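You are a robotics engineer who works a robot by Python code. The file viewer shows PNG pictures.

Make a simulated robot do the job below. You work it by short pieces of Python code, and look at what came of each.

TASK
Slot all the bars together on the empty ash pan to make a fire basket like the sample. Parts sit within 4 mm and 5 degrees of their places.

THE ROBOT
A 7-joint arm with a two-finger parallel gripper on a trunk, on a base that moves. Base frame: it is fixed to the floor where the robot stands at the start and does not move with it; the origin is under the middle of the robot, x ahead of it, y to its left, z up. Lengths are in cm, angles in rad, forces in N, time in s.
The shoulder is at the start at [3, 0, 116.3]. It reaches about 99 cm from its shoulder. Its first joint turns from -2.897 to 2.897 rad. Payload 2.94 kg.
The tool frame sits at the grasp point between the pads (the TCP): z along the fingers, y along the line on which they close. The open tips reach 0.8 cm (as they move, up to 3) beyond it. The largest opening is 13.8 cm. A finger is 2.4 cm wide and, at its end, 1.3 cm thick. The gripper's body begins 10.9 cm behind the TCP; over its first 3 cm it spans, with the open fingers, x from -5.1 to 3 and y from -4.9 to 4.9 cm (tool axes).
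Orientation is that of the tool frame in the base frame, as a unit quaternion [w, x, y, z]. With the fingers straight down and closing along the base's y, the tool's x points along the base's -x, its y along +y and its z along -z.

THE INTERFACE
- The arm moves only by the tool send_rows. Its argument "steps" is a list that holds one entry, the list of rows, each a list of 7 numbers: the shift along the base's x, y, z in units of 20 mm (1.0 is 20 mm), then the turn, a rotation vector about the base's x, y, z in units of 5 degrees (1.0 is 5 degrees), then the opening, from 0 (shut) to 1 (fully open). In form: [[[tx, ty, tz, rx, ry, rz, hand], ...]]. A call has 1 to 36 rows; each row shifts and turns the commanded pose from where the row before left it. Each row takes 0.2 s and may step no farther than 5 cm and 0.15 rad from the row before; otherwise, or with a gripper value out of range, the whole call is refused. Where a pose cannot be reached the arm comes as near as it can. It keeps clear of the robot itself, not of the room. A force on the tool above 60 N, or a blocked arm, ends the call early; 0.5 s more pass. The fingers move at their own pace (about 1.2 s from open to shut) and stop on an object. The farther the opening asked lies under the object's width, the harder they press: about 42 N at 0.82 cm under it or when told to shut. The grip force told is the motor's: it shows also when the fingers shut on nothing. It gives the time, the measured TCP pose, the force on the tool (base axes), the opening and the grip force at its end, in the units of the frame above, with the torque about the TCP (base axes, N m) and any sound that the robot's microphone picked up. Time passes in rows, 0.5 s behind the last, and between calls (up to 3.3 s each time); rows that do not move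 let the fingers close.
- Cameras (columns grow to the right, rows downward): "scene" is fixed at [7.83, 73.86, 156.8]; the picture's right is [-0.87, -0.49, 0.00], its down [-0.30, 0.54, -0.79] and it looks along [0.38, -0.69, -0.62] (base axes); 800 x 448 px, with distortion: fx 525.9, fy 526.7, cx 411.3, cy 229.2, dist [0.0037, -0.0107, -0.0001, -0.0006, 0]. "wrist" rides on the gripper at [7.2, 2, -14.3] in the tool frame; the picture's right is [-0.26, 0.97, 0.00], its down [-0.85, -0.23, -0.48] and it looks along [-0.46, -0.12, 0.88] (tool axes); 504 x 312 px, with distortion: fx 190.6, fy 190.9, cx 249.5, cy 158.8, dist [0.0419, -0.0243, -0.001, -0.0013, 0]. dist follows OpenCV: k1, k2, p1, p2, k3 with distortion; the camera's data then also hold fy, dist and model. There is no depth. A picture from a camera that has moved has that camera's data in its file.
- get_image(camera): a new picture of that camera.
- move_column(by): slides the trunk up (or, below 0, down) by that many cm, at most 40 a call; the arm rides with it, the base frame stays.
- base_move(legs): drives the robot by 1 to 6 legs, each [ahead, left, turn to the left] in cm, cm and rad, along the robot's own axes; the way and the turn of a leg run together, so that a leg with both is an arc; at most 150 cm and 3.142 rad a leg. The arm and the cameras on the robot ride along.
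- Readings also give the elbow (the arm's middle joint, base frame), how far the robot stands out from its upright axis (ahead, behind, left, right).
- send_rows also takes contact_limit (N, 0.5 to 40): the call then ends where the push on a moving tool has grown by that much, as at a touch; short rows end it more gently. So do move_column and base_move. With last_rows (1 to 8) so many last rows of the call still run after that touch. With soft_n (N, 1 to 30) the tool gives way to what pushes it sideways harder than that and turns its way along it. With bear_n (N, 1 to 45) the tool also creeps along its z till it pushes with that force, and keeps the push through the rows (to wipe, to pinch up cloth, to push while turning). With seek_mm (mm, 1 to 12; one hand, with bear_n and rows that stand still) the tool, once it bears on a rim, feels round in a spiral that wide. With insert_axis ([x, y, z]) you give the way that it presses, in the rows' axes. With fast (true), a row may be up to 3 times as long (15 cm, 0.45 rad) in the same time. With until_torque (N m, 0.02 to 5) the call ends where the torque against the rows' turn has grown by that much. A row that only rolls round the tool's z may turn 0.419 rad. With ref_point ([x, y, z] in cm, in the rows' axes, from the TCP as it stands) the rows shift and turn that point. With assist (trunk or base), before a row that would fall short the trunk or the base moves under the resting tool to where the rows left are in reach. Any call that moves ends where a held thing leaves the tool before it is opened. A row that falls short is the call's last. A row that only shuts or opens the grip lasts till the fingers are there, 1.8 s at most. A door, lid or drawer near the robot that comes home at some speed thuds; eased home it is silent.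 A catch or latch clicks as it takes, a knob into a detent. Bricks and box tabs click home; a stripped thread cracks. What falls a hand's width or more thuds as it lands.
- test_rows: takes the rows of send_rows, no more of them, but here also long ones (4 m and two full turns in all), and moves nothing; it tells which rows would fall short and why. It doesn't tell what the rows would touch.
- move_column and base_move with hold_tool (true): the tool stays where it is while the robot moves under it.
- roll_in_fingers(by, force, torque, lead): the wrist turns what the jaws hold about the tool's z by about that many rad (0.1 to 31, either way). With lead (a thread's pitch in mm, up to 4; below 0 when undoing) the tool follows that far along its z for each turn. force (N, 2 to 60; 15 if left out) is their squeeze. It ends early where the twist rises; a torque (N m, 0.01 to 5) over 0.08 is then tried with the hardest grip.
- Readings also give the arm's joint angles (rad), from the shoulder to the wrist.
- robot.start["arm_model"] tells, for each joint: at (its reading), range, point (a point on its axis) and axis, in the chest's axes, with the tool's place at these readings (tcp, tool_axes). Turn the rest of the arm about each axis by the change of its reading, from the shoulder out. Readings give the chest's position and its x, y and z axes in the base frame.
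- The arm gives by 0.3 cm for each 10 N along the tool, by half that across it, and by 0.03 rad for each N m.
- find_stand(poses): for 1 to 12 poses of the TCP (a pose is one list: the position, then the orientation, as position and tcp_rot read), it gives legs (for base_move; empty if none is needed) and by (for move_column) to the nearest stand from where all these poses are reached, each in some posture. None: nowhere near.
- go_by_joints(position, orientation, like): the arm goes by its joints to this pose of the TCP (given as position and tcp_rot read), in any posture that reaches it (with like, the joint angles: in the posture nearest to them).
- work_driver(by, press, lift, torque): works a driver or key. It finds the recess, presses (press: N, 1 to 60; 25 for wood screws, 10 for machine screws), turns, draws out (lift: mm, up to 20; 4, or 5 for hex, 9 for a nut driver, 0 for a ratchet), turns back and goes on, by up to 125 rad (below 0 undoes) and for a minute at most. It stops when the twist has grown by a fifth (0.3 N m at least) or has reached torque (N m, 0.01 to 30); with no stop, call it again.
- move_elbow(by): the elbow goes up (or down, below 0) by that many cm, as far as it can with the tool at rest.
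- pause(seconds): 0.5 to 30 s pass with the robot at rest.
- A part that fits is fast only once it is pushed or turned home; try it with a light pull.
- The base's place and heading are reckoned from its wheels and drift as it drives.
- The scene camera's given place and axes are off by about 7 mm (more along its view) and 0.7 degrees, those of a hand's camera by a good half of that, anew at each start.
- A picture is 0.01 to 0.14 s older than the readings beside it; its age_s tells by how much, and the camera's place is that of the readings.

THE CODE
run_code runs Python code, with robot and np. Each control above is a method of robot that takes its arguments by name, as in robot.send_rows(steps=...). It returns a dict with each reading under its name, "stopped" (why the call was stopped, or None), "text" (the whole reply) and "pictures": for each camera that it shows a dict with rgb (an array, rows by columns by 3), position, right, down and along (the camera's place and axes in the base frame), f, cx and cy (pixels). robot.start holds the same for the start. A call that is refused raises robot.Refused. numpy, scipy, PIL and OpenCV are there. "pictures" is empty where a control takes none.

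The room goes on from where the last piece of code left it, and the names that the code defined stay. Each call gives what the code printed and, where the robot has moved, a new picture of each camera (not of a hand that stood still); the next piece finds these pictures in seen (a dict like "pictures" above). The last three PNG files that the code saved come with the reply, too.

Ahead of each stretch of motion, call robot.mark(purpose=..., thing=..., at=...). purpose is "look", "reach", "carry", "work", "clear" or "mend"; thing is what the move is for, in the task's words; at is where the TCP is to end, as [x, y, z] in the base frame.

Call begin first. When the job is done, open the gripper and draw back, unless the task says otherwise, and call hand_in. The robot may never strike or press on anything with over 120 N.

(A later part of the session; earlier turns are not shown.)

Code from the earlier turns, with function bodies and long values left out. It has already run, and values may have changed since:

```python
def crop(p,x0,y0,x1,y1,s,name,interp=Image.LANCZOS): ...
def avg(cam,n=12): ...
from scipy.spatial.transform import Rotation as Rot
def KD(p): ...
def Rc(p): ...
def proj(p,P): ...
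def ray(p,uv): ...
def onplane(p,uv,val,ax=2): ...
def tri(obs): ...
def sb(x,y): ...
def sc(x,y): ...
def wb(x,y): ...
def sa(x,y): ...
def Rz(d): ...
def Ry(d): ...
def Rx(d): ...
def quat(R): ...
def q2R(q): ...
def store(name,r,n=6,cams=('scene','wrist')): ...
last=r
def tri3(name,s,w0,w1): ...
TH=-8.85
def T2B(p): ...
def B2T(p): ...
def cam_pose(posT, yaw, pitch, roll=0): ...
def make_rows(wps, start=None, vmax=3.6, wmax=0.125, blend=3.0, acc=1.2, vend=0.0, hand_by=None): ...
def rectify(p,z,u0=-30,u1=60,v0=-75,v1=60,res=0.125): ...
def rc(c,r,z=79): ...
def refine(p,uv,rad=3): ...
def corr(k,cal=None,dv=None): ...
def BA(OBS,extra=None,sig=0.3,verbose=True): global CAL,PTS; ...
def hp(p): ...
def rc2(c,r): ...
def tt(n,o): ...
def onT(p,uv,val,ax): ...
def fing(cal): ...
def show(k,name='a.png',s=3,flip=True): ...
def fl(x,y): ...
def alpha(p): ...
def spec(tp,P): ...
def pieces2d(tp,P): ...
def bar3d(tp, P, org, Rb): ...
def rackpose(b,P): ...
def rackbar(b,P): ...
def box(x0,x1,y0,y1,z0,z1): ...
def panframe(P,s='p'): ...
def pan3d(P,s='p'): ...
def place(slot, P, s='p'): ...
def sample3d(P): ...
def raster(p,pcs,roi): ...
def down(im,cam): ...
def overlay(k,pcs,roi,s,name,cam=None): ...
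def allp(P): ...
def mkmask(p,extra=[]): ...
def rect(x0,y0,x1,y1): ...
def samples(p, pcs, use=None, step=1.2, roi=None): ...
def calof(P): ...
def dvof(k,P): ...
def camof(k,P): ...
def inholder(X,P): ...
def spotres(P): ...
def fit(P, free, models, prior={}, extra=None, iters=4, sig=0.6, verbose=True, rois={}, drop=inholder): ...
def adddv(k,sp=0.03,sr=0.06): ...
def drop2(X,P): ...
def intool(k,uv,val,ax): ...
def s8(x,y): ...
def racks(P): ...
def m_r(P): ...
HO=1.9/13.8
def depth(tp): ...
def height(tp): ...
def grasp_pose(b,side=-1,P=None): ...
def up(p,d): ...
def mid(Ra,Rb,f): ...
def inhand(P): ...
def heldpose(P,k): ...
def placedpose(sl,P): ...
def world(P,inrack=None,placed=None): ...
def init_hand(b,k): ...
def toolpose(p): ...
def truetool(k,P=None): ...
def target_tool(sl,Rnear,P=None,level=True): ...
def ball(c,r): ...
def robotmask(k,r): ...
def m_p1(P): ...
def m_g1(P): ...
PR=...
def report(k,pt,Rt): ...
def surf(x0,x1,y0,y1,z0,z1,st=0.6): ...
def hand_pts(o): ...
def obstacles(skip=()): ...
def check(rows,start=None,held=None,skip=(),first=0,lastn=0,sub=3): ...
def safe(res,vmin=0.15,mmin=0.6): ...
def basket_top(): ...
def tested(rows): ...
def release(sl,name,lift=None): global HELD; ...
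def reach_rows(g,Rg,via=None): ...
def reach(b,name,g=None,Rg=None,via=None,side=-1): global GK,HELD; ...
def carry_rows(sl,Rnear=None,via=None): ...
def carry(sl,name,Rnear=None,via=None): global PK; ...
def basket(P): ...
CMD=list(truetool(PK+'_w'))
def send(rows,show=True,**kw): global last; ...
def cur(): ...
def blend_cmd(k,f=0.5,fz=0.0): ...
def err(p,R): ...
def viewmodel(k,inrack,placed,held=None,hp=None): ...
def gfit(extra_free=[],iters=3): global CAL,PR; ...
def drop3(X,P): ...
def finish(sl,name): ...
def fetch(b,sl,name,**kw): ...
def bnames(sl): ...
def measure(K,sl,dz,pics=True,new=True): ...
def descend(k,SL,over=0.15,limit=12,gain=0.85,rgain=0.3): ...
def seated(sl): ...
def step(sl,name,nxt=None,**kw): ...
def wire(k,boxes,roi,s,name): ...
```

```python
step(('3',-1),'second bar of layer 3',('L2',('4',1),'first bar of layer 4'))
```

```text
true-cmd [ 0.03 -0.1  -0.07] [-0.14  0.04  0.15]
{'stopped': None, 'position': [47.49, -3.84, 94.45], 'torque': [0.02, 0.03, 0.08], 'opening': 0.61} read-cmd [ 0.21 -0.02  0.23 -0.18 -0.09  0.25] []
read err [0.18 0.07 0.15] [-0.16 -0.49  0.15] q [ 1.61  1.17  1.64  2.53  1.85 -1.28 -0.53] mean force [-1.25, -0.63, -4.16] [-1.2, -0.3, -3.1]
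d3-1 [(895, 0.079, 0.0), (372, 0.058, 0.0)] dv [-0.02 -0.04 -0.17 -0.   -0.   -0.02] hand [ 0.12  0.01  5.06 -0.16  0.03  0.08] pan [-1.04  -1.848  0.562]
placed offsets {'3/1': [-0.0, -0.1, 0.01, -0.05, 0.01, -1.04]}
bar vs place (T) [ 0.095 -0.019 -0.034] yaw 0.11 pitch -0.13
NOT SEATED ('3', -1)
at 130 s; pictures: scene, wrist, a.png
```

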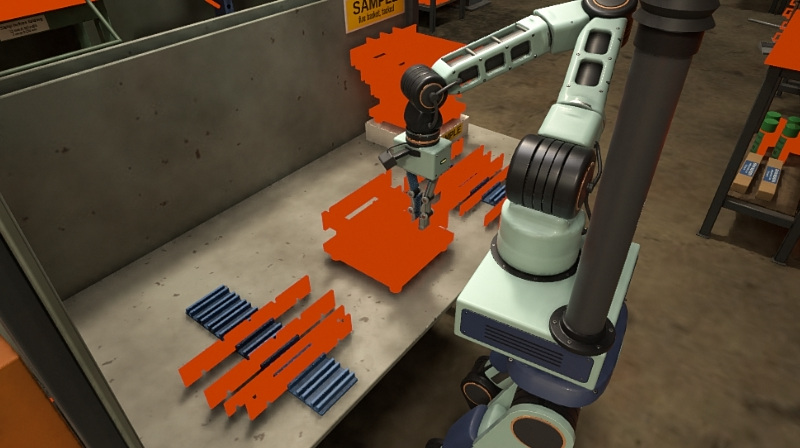

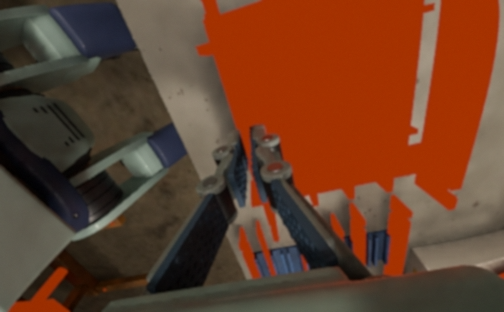

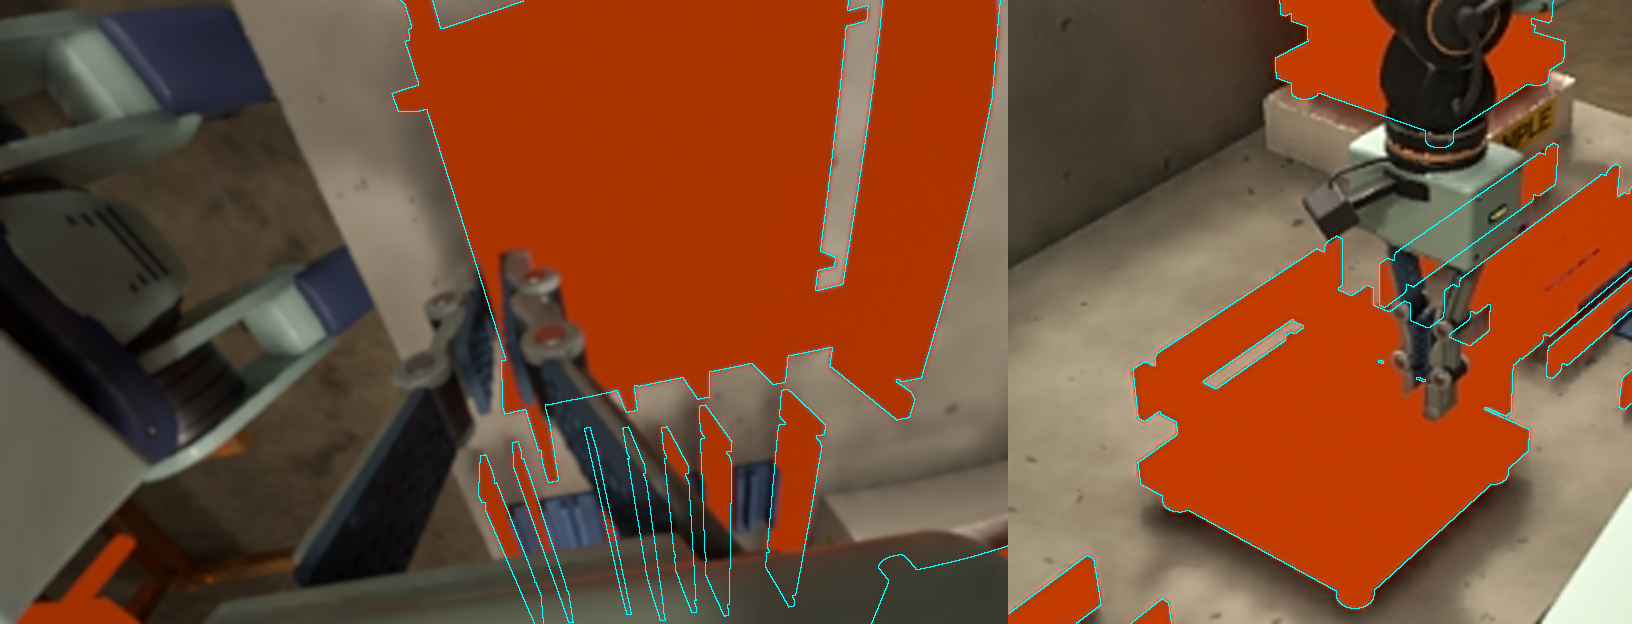

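```python
def nudge(sl,dT,limit=10):
    d=np.array(dT,float)@Rz(TH).T
    send([[float(x) for x in d/4]+[0,0,0,0]]*2+[[0]*7]*2,contact_limit=limit); print('mean force',last.get('mean force'),last['contact_force'])
    measure('d%s%d'%sl,sl,0.0); return seated(sl)
ok=nudge(('3',-1),[-0.04,0,-0.2])
if ok:
    finish(('3',-1),'second bar of layer 3'); fetch('L2',('4',1),'first bar of layer 4')
```

```text
{'stopped': None, 'position': [47.5, -3.85, 94.43], 'torque': [0.06, 0.05, 0.04], 'opening': 0.61} read-cmd [ 0.26 -0.02  0.41 -0.02 -0.08  0.34] []
mean force [-0.82, -0.08, 2.47] [-0.4, -1.0, 3.5]
d3-1 [(898, 0.081, 0.0), (373, 0.057, 0.0)] dv [-0.02 -0.04 -0.1  -0.04 -0.06  0.  ] hand [ 0.12  0.01  5.06 -0.2   0.02  0.1 ] pan [-1.045 -1.853  0.563]
placed offsets {'3/1': [0.0, -0.1, 0.01, -0.07, 0.01, -0.94]}
bar vs place (T) [ 0.109 -0.023 -0.064] yaw 0.18 pitch 0.02
SEATED ('3', -1)
true-cmd [ 0.1  -0.12  0.22] [ 0.08 -0.08  0.28]
{'stopped': None, 'position': [47.47, -3.62, 98.57], 'torque': [-0.01, -0.01, 0.0], 'opening': 1.9} read-cmd [ 0.13  0.27  0.12 -0.07 -0.03  0.17] []
16 {('finger', 'L2', 'v'): 0.65, ('finger', 'rack', 'v'): 0.78, ('finger', 'L3', 'v'): 0.84, ('finger', '3/-1', 'v'): 1.91, ('finger', '3/-1', 'MOVING'): 1.93}
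{'stopped': None, 'position': [51.94, 31.03, 85.5], 'torque': [-0.02, -0.03, -0.01], 'opening': 0.59} read-cmd [ 0.01  0.14  0.02 -0.07 -0.09  0.11] []
read err [0.01 0.14 0.02] [-0.07 -0.09  0.11] q [ 0.22  1.12  1.16  2.13  1.79 -1.    0.32] [0.34, 0.23, -0.26] elbow [54.0, 1.16, 130.92]
from rack: [0.076 0.026 4.971] pitch -0.0 yaw 0.11 dv [ 0.087  0.048 -0.025  0.028 -0.053  0.053]
[('gL2_w', 823, 0.169, 0.023)] last step 0.003
hx=0.071(0.033) hy=0.020(0.007) hz=4.987(0.036) hp=0.081(0.140) hw=0.018(0.037) hl=-0.284(0.106)
true-cmd [-0.04 -0.08 -0.03] [ 0.01 -0.22  0.11]
20 {('finger', 'rack', 'v'): 1.16, ('finger', 'L3', 'v'): 1.5}
{'stopped': None, 'position': [57.18, 4.38, 99.55], 'torque': [0.03, -0.03, -0.04], 'opening': 0.59} read-cmd [0.07 0.1  0.12 0.05 0.06 0.12] []
read err [0.07 0.1  0.12] [0.05 0.06 0.12] q [ 1.14  1.37  1.78  2.23  1.86 -1.61 -1.88] [0.02, 0.01, -5.12] elbow [38.72, -25.52, 124.54]
p41 [(886, 0.102, 0.0), (454, 0.084, 0.0)] dv [-0.08 -0.1  -0.09 -0.22  0.01  0.03] hand [ 0.06 -0.    4.97  0.04  0.06  0.05] pan [-1.03  -1.834  0.562]
placed offsets {'3/1': [0.0, -0.06, 0.0, -0.03, 0.03, -0.91]}
bar vs place (T) [0.057 0.013 0.077] yaw 0.10 pitch 0.13
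at 141 s; pictures: scene, wrist, a.png
```

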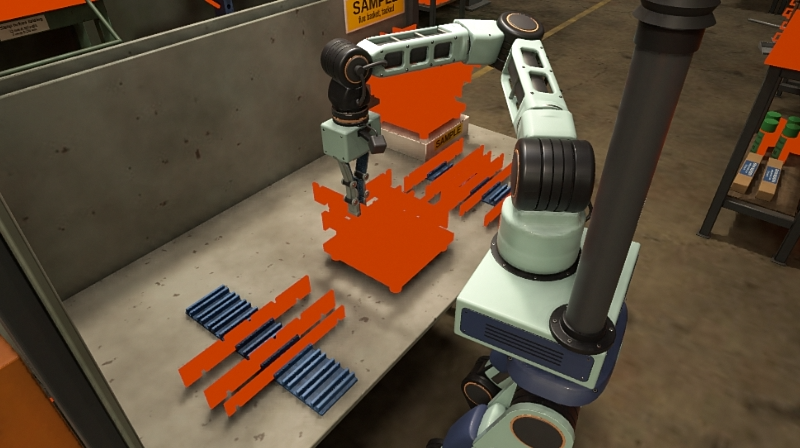

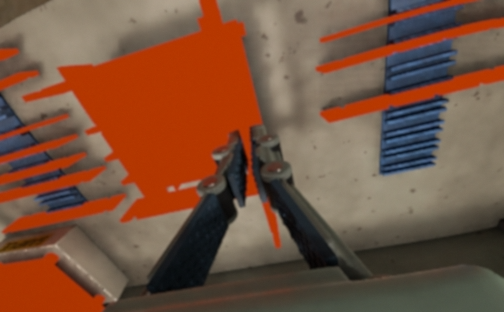

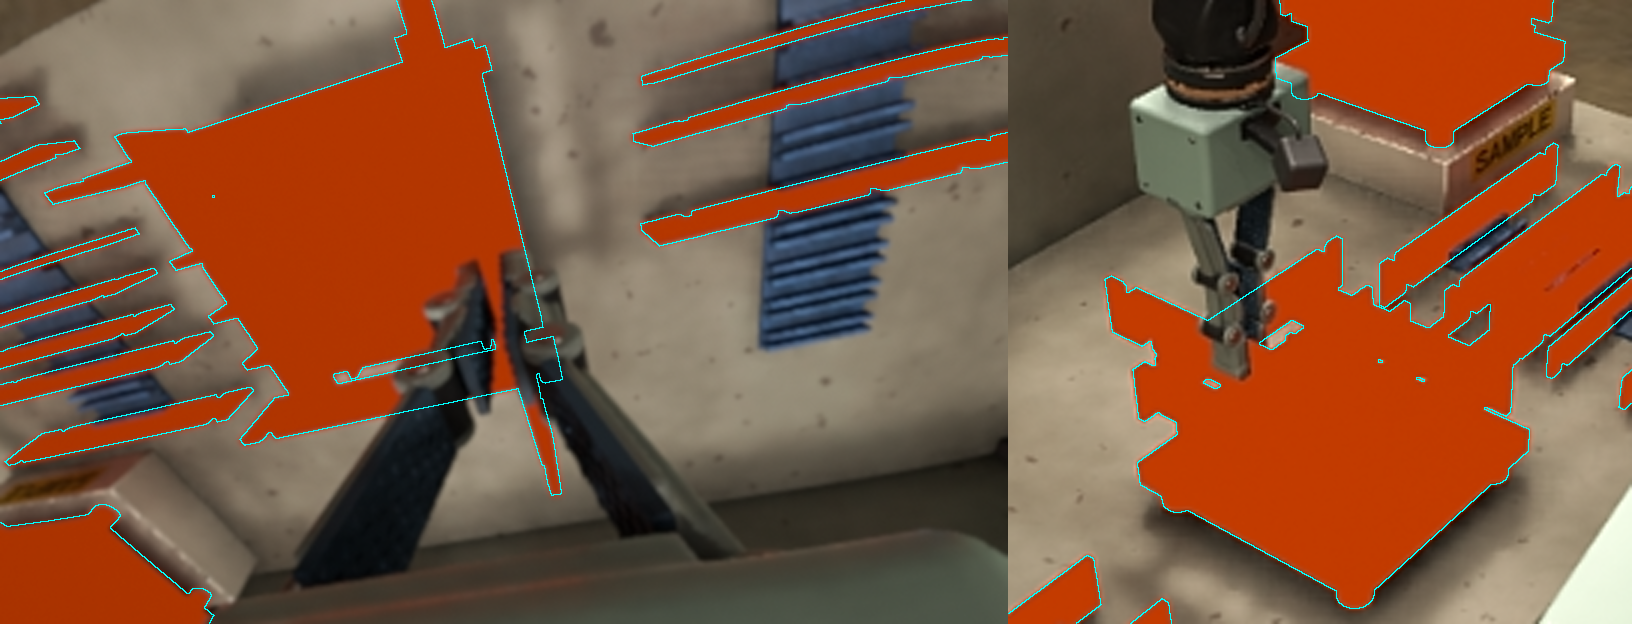

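```python
def step(sl,name,nxt=None,**kw):
    descend(PK+'_w',sl,over=0.24,limit=16)
    if seated(sl):
        finish(sl,name)
        if nxt: return fetch(*nxt,**kw)
step(('4',1),'first bar of layer 4',('R5',('4',-1),'second bar of layer 4'))
```

```text
true-cmd [0.05 0.06 0.06] [ 0.   -0.09  0.15]
{'stopped': None, 'position': [57.17, 4.46, 96.4], 'torque': [0.0, 0.08, -0.02], 'opening': 0.59} read-cmd [0.09 0.22 0.28 0.07 0.03 0.15] []
read err [ 0.04  0.17 -0.01] [-0.17  0.03  0.08] q [ 1.14  1.4   1.7   2.26  1.79 -1.56 -1.87] mean force [1.6, 1.05, 2.8] [1.1, 0.0, 2.5]
d41 [(1005, 0.085, 0.0), (387, 0.075, 0.0)] dv [-0.06 -0.04  0.   -0.1  -0.04  0.05] hand [0.07 0.   4.99 0.1  0.05 0.07] pan [-1.043 -1.821  0.555]
placed offsets {'2/-1': [0.07, -0.08, -0.0, 0.08, 0.01, -0.3], '3/1': [-0.01, -0.06, 0.01, -0.01, 0.06, -1.03]}
bar vs place (T) [-0.045 -0.045 -0.006] yaw 0.01 pitch -0.04
SEATED ('4', 1)
true-cmd [-0.    0.02  0.32] [ 0.12 -0.02  0.06]
{'stopped': None, 'position': [57.12, 4.46, 100.81], 'torque': [0.0, 0.04, -0.02], 'opening': 1.89} read-cmd [ 0.04  0.2   0.16 -0.    0.04  0.12] []
20 {('finger', 'R5', 'v'): 0.65, ('finger', 'rack', 'v'): 0.77, ('finger', 'R4', 'v'): 0.84, ('finger', 'R6', 'v'): 0.84, ('finger', '4/1', 'MOVING'): 1.82, ('finger', '4/1', 'v'): 1.83}
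{'stopped': None, 'position': [52.43, -39.58, 85.61], 'torque': [0.0, 0.0, -0.05], 'opening': 0.61} read-cmd [ 0.25  0.17  0.14  0.25 -0.06 -0.02] []
read err [0.25 0.17 0.14] [ 0.25 -0.06 -0.02] q [ 1.74  1.57  1.47  1.59  1.57 -1.47 -1.58] [0.03, 0.11, 0.04] elbow [18.14, -30.9, 116.21]
from rack: [-0.25  -0.027  5.159] pitch -0.42 yaw 0.07 dv [-0.054  0.063  0.004  0.219 -0.058  0.01 ]
[('gR5_w', 1555, 0.083, 0.001)] last step 0.017
hx=-0.256(0.030) hy=-0.027(0.007) hz=5.197(0.036) hp=-0.422(0.140) hw=0.034(0.035) hl=0.504(0.103)
true-cmd [0.02 0.21 0.16] [ 0.42 -0.07  0.07]
20 {('finger', 'rack', 'v'): 1.21, ('finger', 'R6', 'v'): 1.48, ('finger', 'R4', 'v'): 1.5}
{'stopped': None, 'position': [54.42, -14.15, 99.55], 'torque': [0.01, 0.03, -0.02], 'opening': 0.61} read-cmd [ 0.29  0.08 -0.09  0.13  0.32 -0.34] []
read err [ 0.29  0.08 -0.09] [ 0.13  0.32 -0.34] q [ 1.61  1.38  1.76  2.14  1.85 -1.63 -2.43] [0.28, -0.01, -4.63] elbow [23.14, -30.3, 123.83]
p4-1 [(1044, 0.088, 0.0), (632, 0.079, 0.0)] dv [-0.04  0.04  0.14  0.04 -0.05  0.02] hand [-0.25  0.01  5.2  -0.43  0.03  0.26] pan [-1.03  -1.855  0.551]
placed offsets {'3/1': [0.01, -0.08, 0.0, -0.07, 0.01, -1.37]}
bar vs place (T) [ 0.091  0.026 -0.117] yaw -0.45 pitch -0.20
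at 156 s; pictures: scene, wrist, a.png
```

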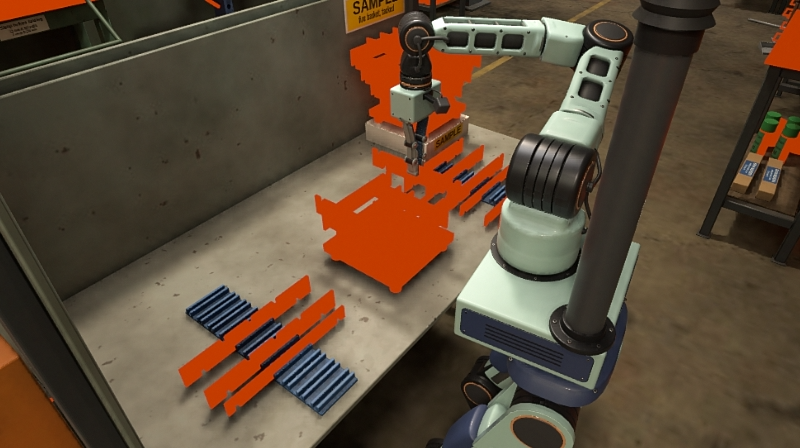

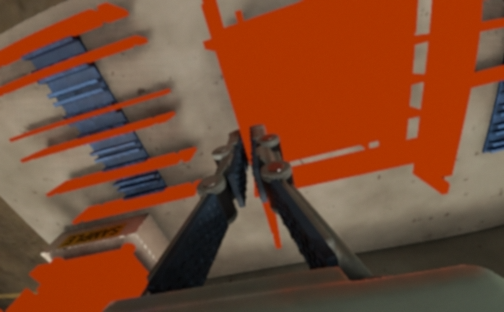

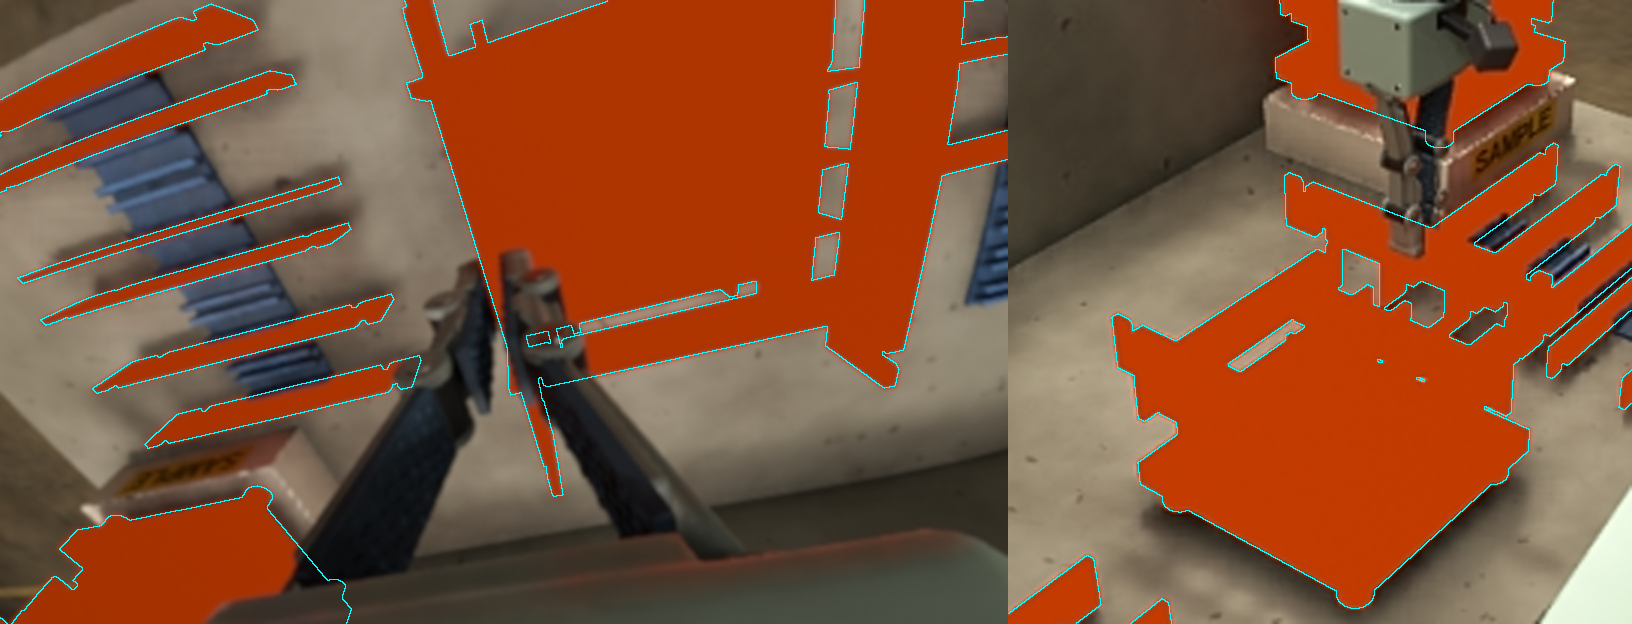

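```python
descend(PK+'_w',('4',-1),over=0.24,limit=16,rgain=0.5)
if seated(('4',-1)):
    finish(('4',-1),'second bar of layer 4'); print(last['elbow'])
    r=robot.move_elbow(by=20); print(r['text']); last=r
```

```text
true-cmd [ 0.12 -0.05 -0.12] [ 0.11  0.21 -0.46]
{'stopped': None, 'position': [54.22, -14.16, 96.7], 'torque': [0.0, -0.09, 0.0], 'opening': 0.61} read-cmd [ 0.19  0.04  0.18 -0.23 -0.09 -0.11] []
read err [0.08 0.09 0.06] [-0.16 -0.19  0.12] q [ 1.61  1.42  1.71  2.18  1.78 -1.6  -2.42] mean force [0.11, -0.37, -4.02] [0.2, 0.2, -3.0]
d4-1 [(1137, 0.088, 0.0), (527, 0.063, 0.0)] dv [-0.   -0.06 -0.05 -0.11  0.03  0.  ] hand [-0.22 -0.01  5.19 -0.36  0.04  0.24] pan [-1.059 -1.832  0.553]
placed offsets {'3/1': [0.05, -0.1, 0.01, -0.01, -0.01, -1.41]}
bar vs place (T) [-0.059  0.068  0.002] yaw 0.11 pitch 0.10
NOT SEATED ('4', -1)
at 158 s; pictures: scene, wrist, a.png
```

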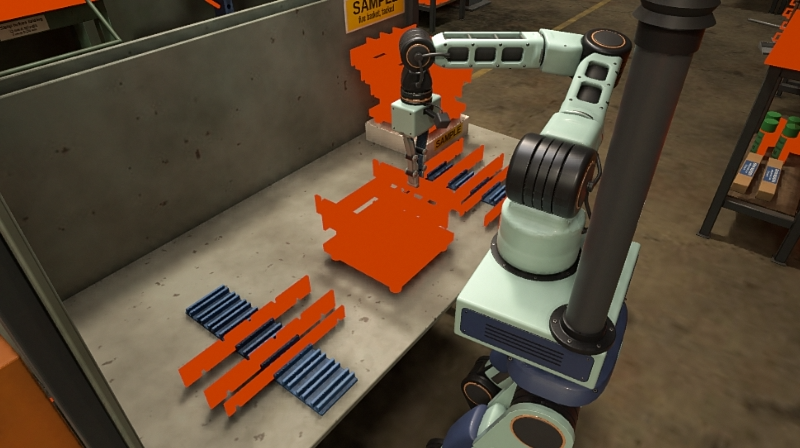

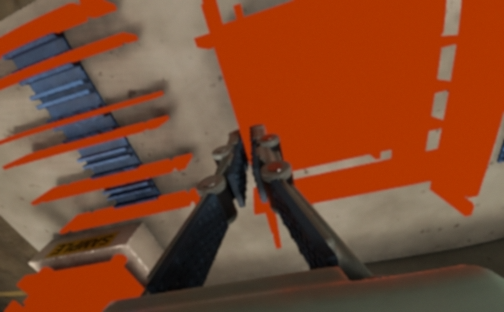

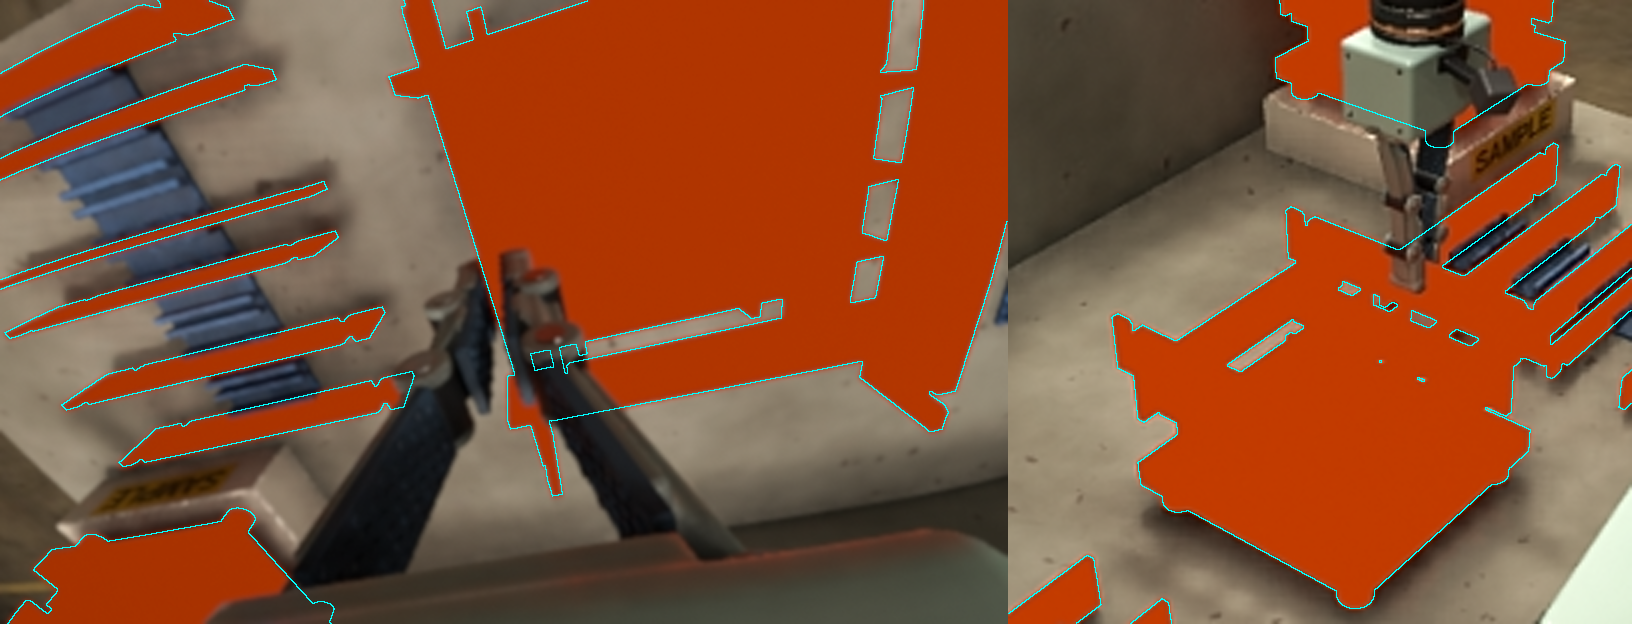

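```python
def descend(k,SL,over=0.2,limit=16,gain=0.75,rgain=0.3):
    p,R=truetool(k); pt,Rt=target_tool(SL,R); d=pt-p; d[2]=pt[2]-over-max(p[2],CMD[0][2]); d[:2]*=gain
    print('true-cmd',((p-CMD[0])@Rz(TH)).round(2),(np.degrees(Rot.from_matrix(R@CMD[1].T).as_rotvec())@Rz(TH)).round(2))
    rv=np.degrees(Rot.from_matrix(Rt@R.T).as_rotvec())*rgain
    st=np.array([.25,.4,.5,.5,.5,.45,.3,.15]); st=st/st.sum(); lat=np.zeros(len(st)); lat[:2]=[.75,.25]
    rows=[[d[0]*l/2,d[1]*l/2,d[2]*s/2]+list(rv*l/5)+[0] for s,l in zip(st,lat)]+[[0]*7]*2
    send([[float(x) for x in r_] for r_ in rows],contact_limit=limit); print(err(pt,Rt),'mean force',last.get('mean force'),last['contact_force'])
    measure('d%s%d'%SL,SL,0.0)
if nudge(('4',-1),[0,0,-0.18]):
    finish(('4',-1),'second bar of layer 4'); print(last['elbow'])
    r=robot.move_elbow(by=20); print(r['text']); last=r
```

```text
{'stopped': None, 'position': [54.23, -14.15, 96.69], 'torque': [-0.04, -0.06, 0.02], 'opening': 0.61} read-cmd [ 0.19  0.05  0.35 -0.33 -0.21 -0.11] []
mean force [0.94, -1.88, 2.75] [0.9, -1.6, 2.7]
d4-1 [(1138, 0.072, 0.0), (548, 0.057, 0.0)] dv [-0.09  0.03  0.02 -0.02  0.08  0.07] hand [-0.23  0.01  5.21 -0.34  0.02  0.2 ] pan [-1.05  -1.847  0.55 ]
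placed offsets {'3/1': [0.03, -0.1, 0.01, -0.01, -0.02, -1.34]}
bar vs place (T) [-0.045  0.063 -0.015] yaw 0.12 pitch 0.11
SEATED ('4', -1)
true-cmd [0.05 0.03 0.3 ] [-0.25 -0.09 -0.13]
{'stopped': None, 'position': [54.22, -14.02, 100.85], 'torque': [0.0, 0.01, 0.0], 'opening': 1.9} read-cmd [ 0.13  0.16  0.19  0.03 -0.03 -0.15] []
[23.06, -30.2, 124.37]
time_s: 162.7
position: [54.25, -14.0, 100.83]
tcp_rot: [-0.003, 0.072, 0.997, 0.0]
contact_force: [0.4, -0.3, -0.3]
torque: [-0.04, 0.02, 0.0]
opening: 1.9
finger_force: 0.0
joint angles: [1.625, 0.695, 1.393, 2.143, 2.321, -1.038, -2.779]
elbow: [23.24, -18.34, 143.88]
trunk travel left (down, up): [-38.6, 6.8]
robot x, y, heading: [17.65, 4.96, 0.001]
stands out: [41.4, 28.3, 28.3, 30.5]
chest position: [18.1, 5.14, 116.53]
chest axes: [[1.0, 0.0003, -0.0001], [-0.0003, 1.0, -0.0006], [0.0001, 0.0006, 1.0]]
at 163 s; pictures: scene, wrist, a.png
```

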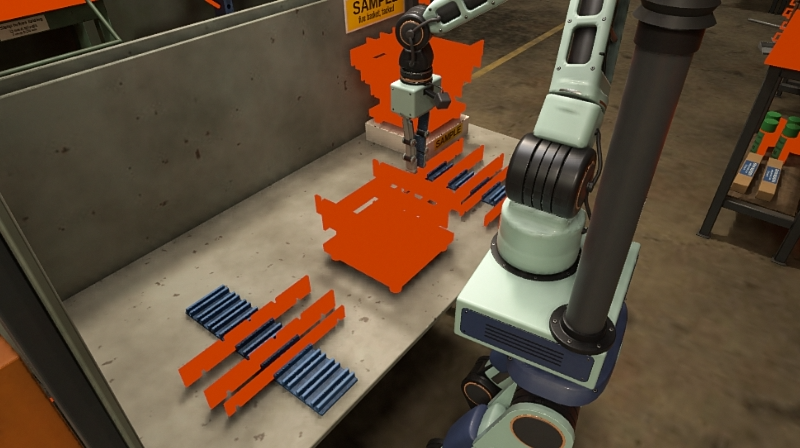

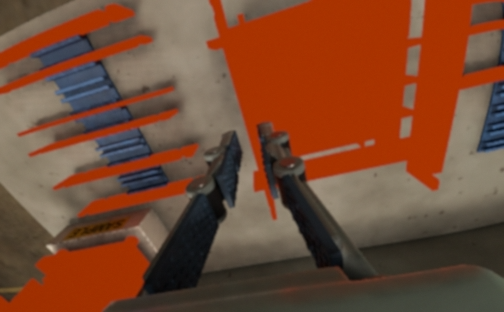

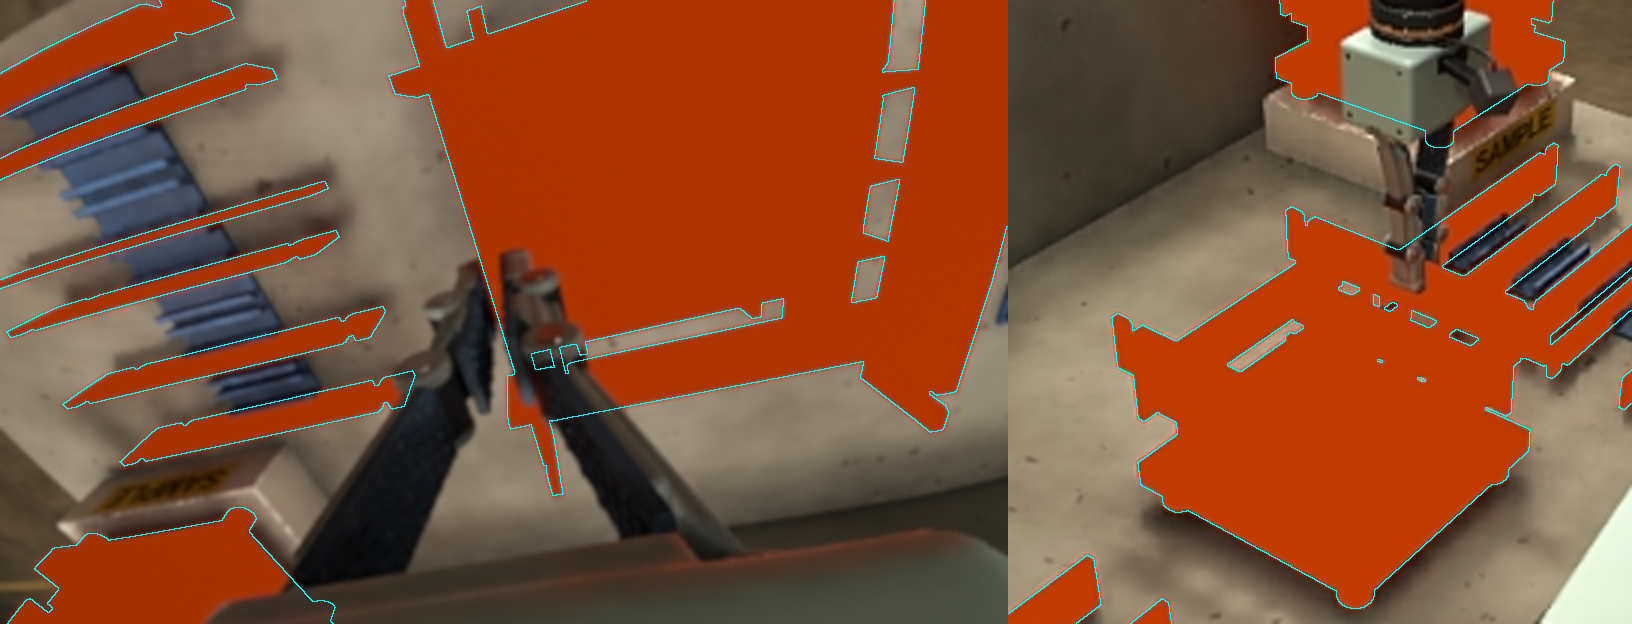

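```python
CMD[0]=CMD[0]+0.5*(np.array(last['position'])-CMD[0])
ok=fetch('R4',('5',1),'first bar of layer 5')
```

```text
18 {('finger', 'R4', 'v'): 0.65, ('finger', 'rack', 'v'): 0.77, ('finger', 'R3', 'v'): 0.84, ('finger', '4/-1', 'MOVING'): 1.97, ('finger', '4/-1', 'v'): 2.0}
{'stopped': None, 'position': [48.71, -39.25, 85.4], 'torque': [0.02, -0.03, 0.01], 'opening': 0.58} read-cmd [ 0.02 -0.05 -0.07 -0.   -0.   -0.26] []
read err [ 0.02 -0.05 -0.07] [ 0.    0.   -0.26] q [ 1.56  0.99  0.77  1.69  2.25 -0.85 -1.8 ] [-0.04, -0.11, 0.09] elbow [23.97, -26.39, 134.06]
from rack: [0.014 0.051 4.918] pitch -0.05 yaw -0.23 dv [ 0.03   0.121 -0.016  0.045 -0.098  0.026]
[('gR4_w', 1490, 0.14, 0.0)] last step 0.042
hx=0.029(0.034) hy=-0.011(0.007) hz=4.940(0.036) hp=0.039(0.138) hw=-0.024(0.033) hl=-0.042(0.103)
true-cmd [-0.06 -0.02 -0.08] [ 0.05 -0.1  -0.23]
19 {('finger', 'rack', 'v'): 1.13, ('finger', 'R3', 'v'): 1.47}
{'stopped': None, 'position': [65.74, -6.48, 101.63], 'torque': [0.05, 0.0, -0.03], 'opening': 0.58} read-cmd [-0.1  -0.02  0.04 -0.06  0.19  0.14] []
read err [-0.1  -0.02  0.04] [-0.06  0.19  0.14] q [ 1.03  0.61  1.02  1.87  2.52 -1.02 -1.17] [0.0, -0.08, -5.66] elbow [34.9, -12.5, 145.12]
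p51 [(1080, 0.103, 0.027), (732, 0.093, 0.0)] dv [-0.01 -0.03 -0.13  0.08  0.02  0.05] hand [ 0.02 -0.    4.91  0.13  0.01 -0.  ] pan [-1.017 -1.857  0.54 ]
placed offsets {'3/-1': [-0.01, 0.07, 0.01, -0.01, 0.02, 0.99]}
bar vs place (T) [-0.3   -0.114 -0.096] yaw 0.22 pitch 0.06
at 172 s; pictures: scene, wrist, a.png
```

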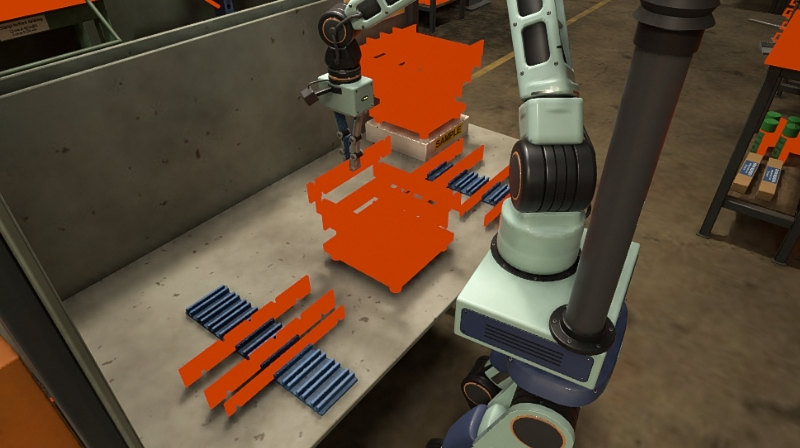

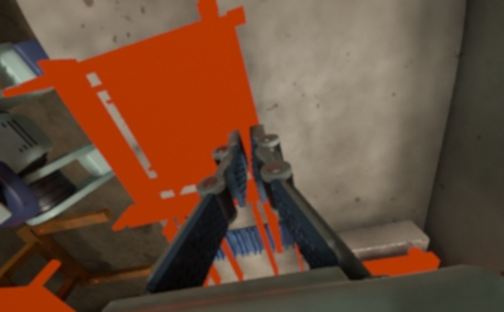

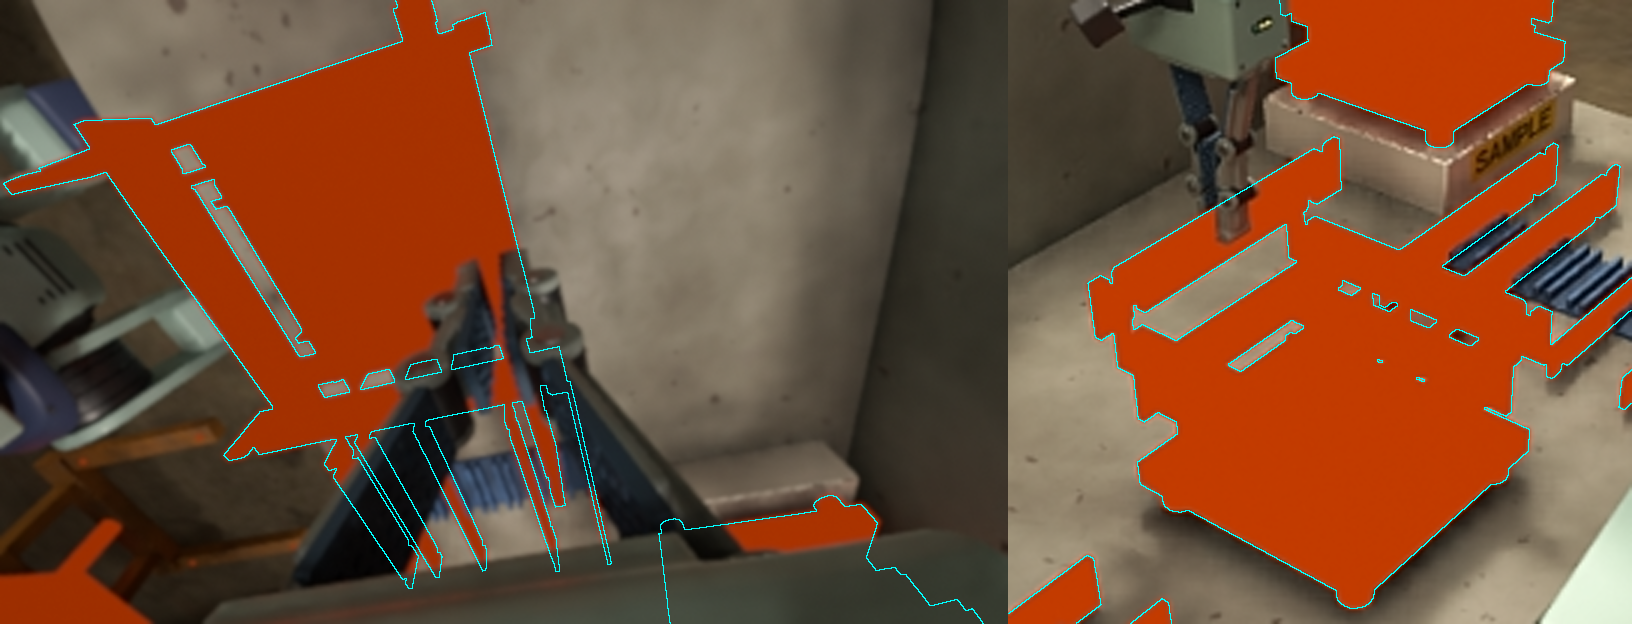

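```python
descend(PK+'_w',('5',1),gain=0.85)
if seated(('5',1)):
    blend_cmd('d51_w',0.8); release(('5',1),'first bar of layer 5')
    p,R,_=cur()
    for sl in (('5',-1),('7',-1)):
        o,_r=place(sl,PR); tg=o+[0,0,5.0]
        rows=make_rows([(up(tg,7),R,HO),(tg,R,HO)]); print(sl,robot.test_rows(steps=[rows])['text'])
```

```text
true-cmd [-0.26 -0.12 -0.13] [-0.03  0.18  0.24]
{'stopped': None, 'position': [66.04, -6.44, 98.59], 'torque': [0.01, -0.01, -0.09], 'opening': 0.58} read-cmd [-0.05 -0.04  0.24 -0.03  0.1  -0.12] []
read err [0.17 0.06 0.04] [ 0.04  0.07 -0.21] q [ 0.99  0.66  0.98  1.88  2.47 -0.96 -1.13] mean force [-1.12, 0.12, 0.22] [-0.4, 0.4, 0.4]
d51 [(1012, 0.099, 0.018), (626, 0.07, 0.0)] dv [-0.09 -0.04 -0.09  0.02  0.02  0.14] hand [ 0.01  0.    4.92  0.13  0.06 -0.06] pan [-1.002 -1.856  0.527]
placed offsets {'3/-1': [0.0, 0.07, 0.01, 0.02, 0.02, 0.87], '4/-1': [-0.09, 0.04, 0.02, -0.03, 0.09, -0.18]}
bar vs place (T) [ 0.035 -0.028 -0.035] yaw 0.03 pitch 0.12
SEATED ('5', 1)
true-cmd [-0.16 -0.13  0.18] [0.04 0.17 0.16]
{'stopped': None, 'position': [66.09, -6.42, 102.83], 'torque': [-0.04, -0.03, 0.01], 'opening': 1.9} read-cmd [ 0.13  0.09 -0.02 -0.08  0.12 -0.09] []
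('5', -1) every row is in reach
('7', -1) every row is in reach
at 176 s; pictures: scene, wrist, a.png
```

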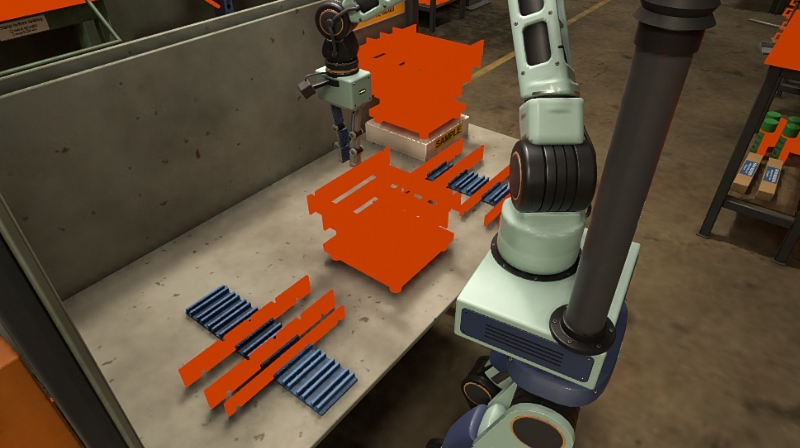

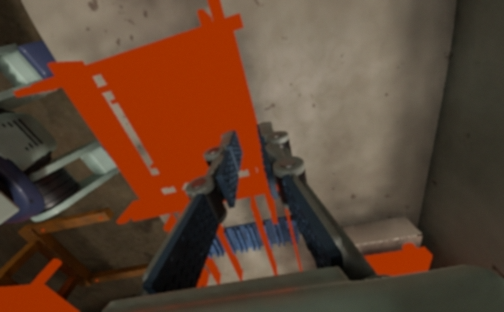

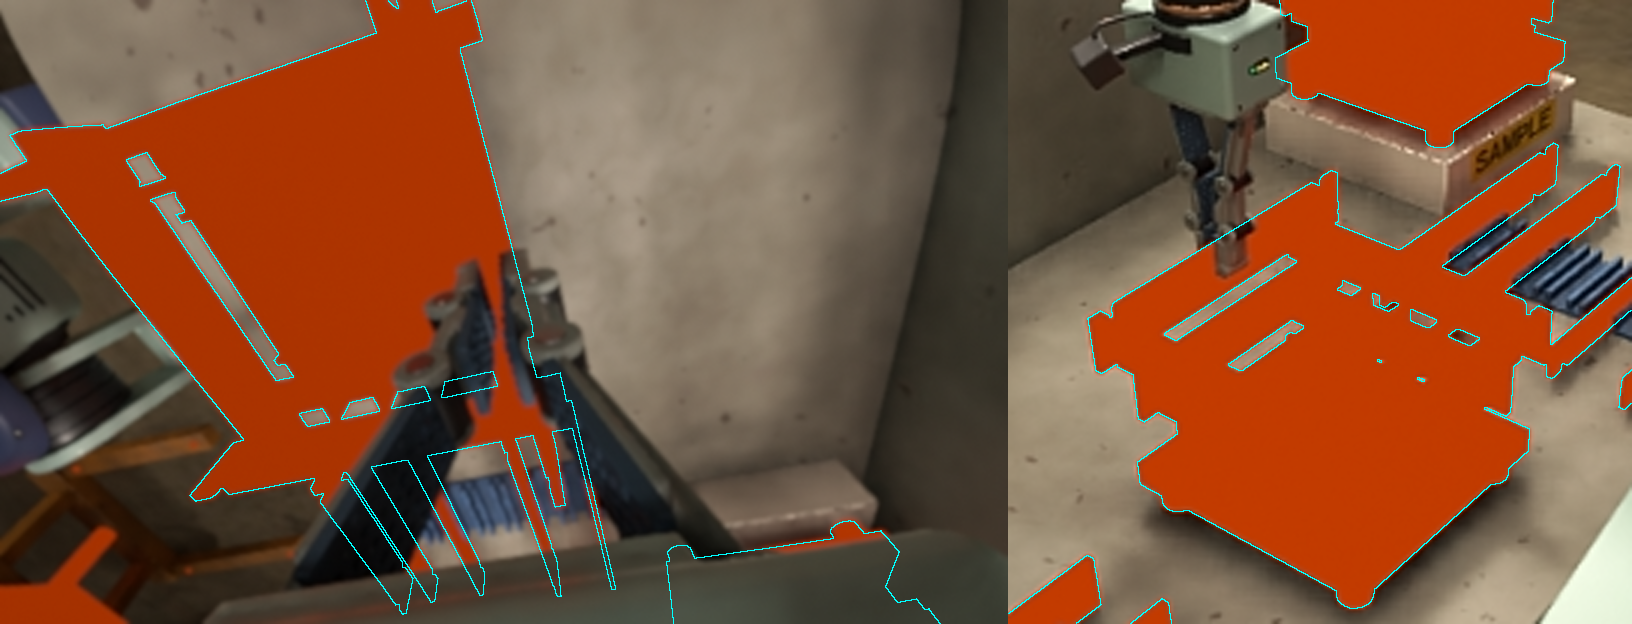

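```python
ok=fetch('R0',('5',-1),'second bar of layer 5')
```

```text
18 {('finger', 'R0', 'v'): 0.65, ('finger', 'rack', 'v'): 0.77, ('finger', 'R1', 'v'): 0.84, ('finger', '5/1', 'MOVING'): 1.84, ('finger', '5/1', 'v'): 1.87}
{'stopped': None, 'position': [34.9, -37.14, 85.49], 'torque': [-0.01, -0.01, 0.08], 'opening': 0.58} read-cmd [ 0.02  0.04  0.02  0.09 -0.07 -0.26] []
read err [0.02 0.04 0.02] [ 0.09 -0.07 -0.26] q [ 1.92  0.9   0.84  1.98  2.12 -0.75 -1.87] [0.26, -0.18, -0.32] elbow [13.31, -23.79, 136.87]
from rack: [ 0.062 -0.035  4.948] pitch -0.16 yaw -0.22 dv [ 0.125 -0.006  0.053  0.112  0.124  0.052]
[('gR0_w', 798, 0.097, 0.0)] last step 0.024
hx=0.053(0.035) hy=-0.025(0.007) hz=4.968(0.037) hp=-0.139(0.139) hw=-0.055(0.034) hl=0.392(0.105)
true-cmd [ 0.04 -0.08 -0.05] [ 0.16  0.03 -0.22]
19 {('finger', 'rack', 'v'): 1.13, ('finger', 'R1', 'v'): 1.48}
{'stopped': None, 'position': [45.56, -3.57, 101.6], 'torque': [0.01, 0.02, 0.01], 'opening': 0.58} read-cmd [ 0.01 -0.01 -0.01  0.06 -0.08 -0.22] []
read err [ 0.01 -0.01 -0.01] [ 0.06 -0.08 -0.22] q [ 2.02  0.48  1.88  2.51  2.53 -0.88 -1.11] [-0.3, -0.11, -5.07] elbow [17.23, -10.41, 148.94]
p5-1 [(1323, 0.092, 0.0), (635, 0.057, 0.0)] dv [ 0.   -0.02 -0.05 -0.01 -0.09  0.03] hand [ 0.08  0.01  4.98 -0.17  0.05  0.18] pan [-1.033 -1.858  0.542]
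placed offsets {'3/1': [0.02, -0.08, -0.0, -0.04, -0.0, -1.18], '4/-1': [-0.02, -0.01, 0.01, -0.05, 0.03, -1.01], '5/1': [-0.01, -0.09, 0.01, 0.04, 0.01, -0.98]}
bar vs place (T) [ 0.089 -0.082 -0.09 ] yaw -0.19 pitch -0.03
at 185 s; pictures: scene, wrist, a.png
```

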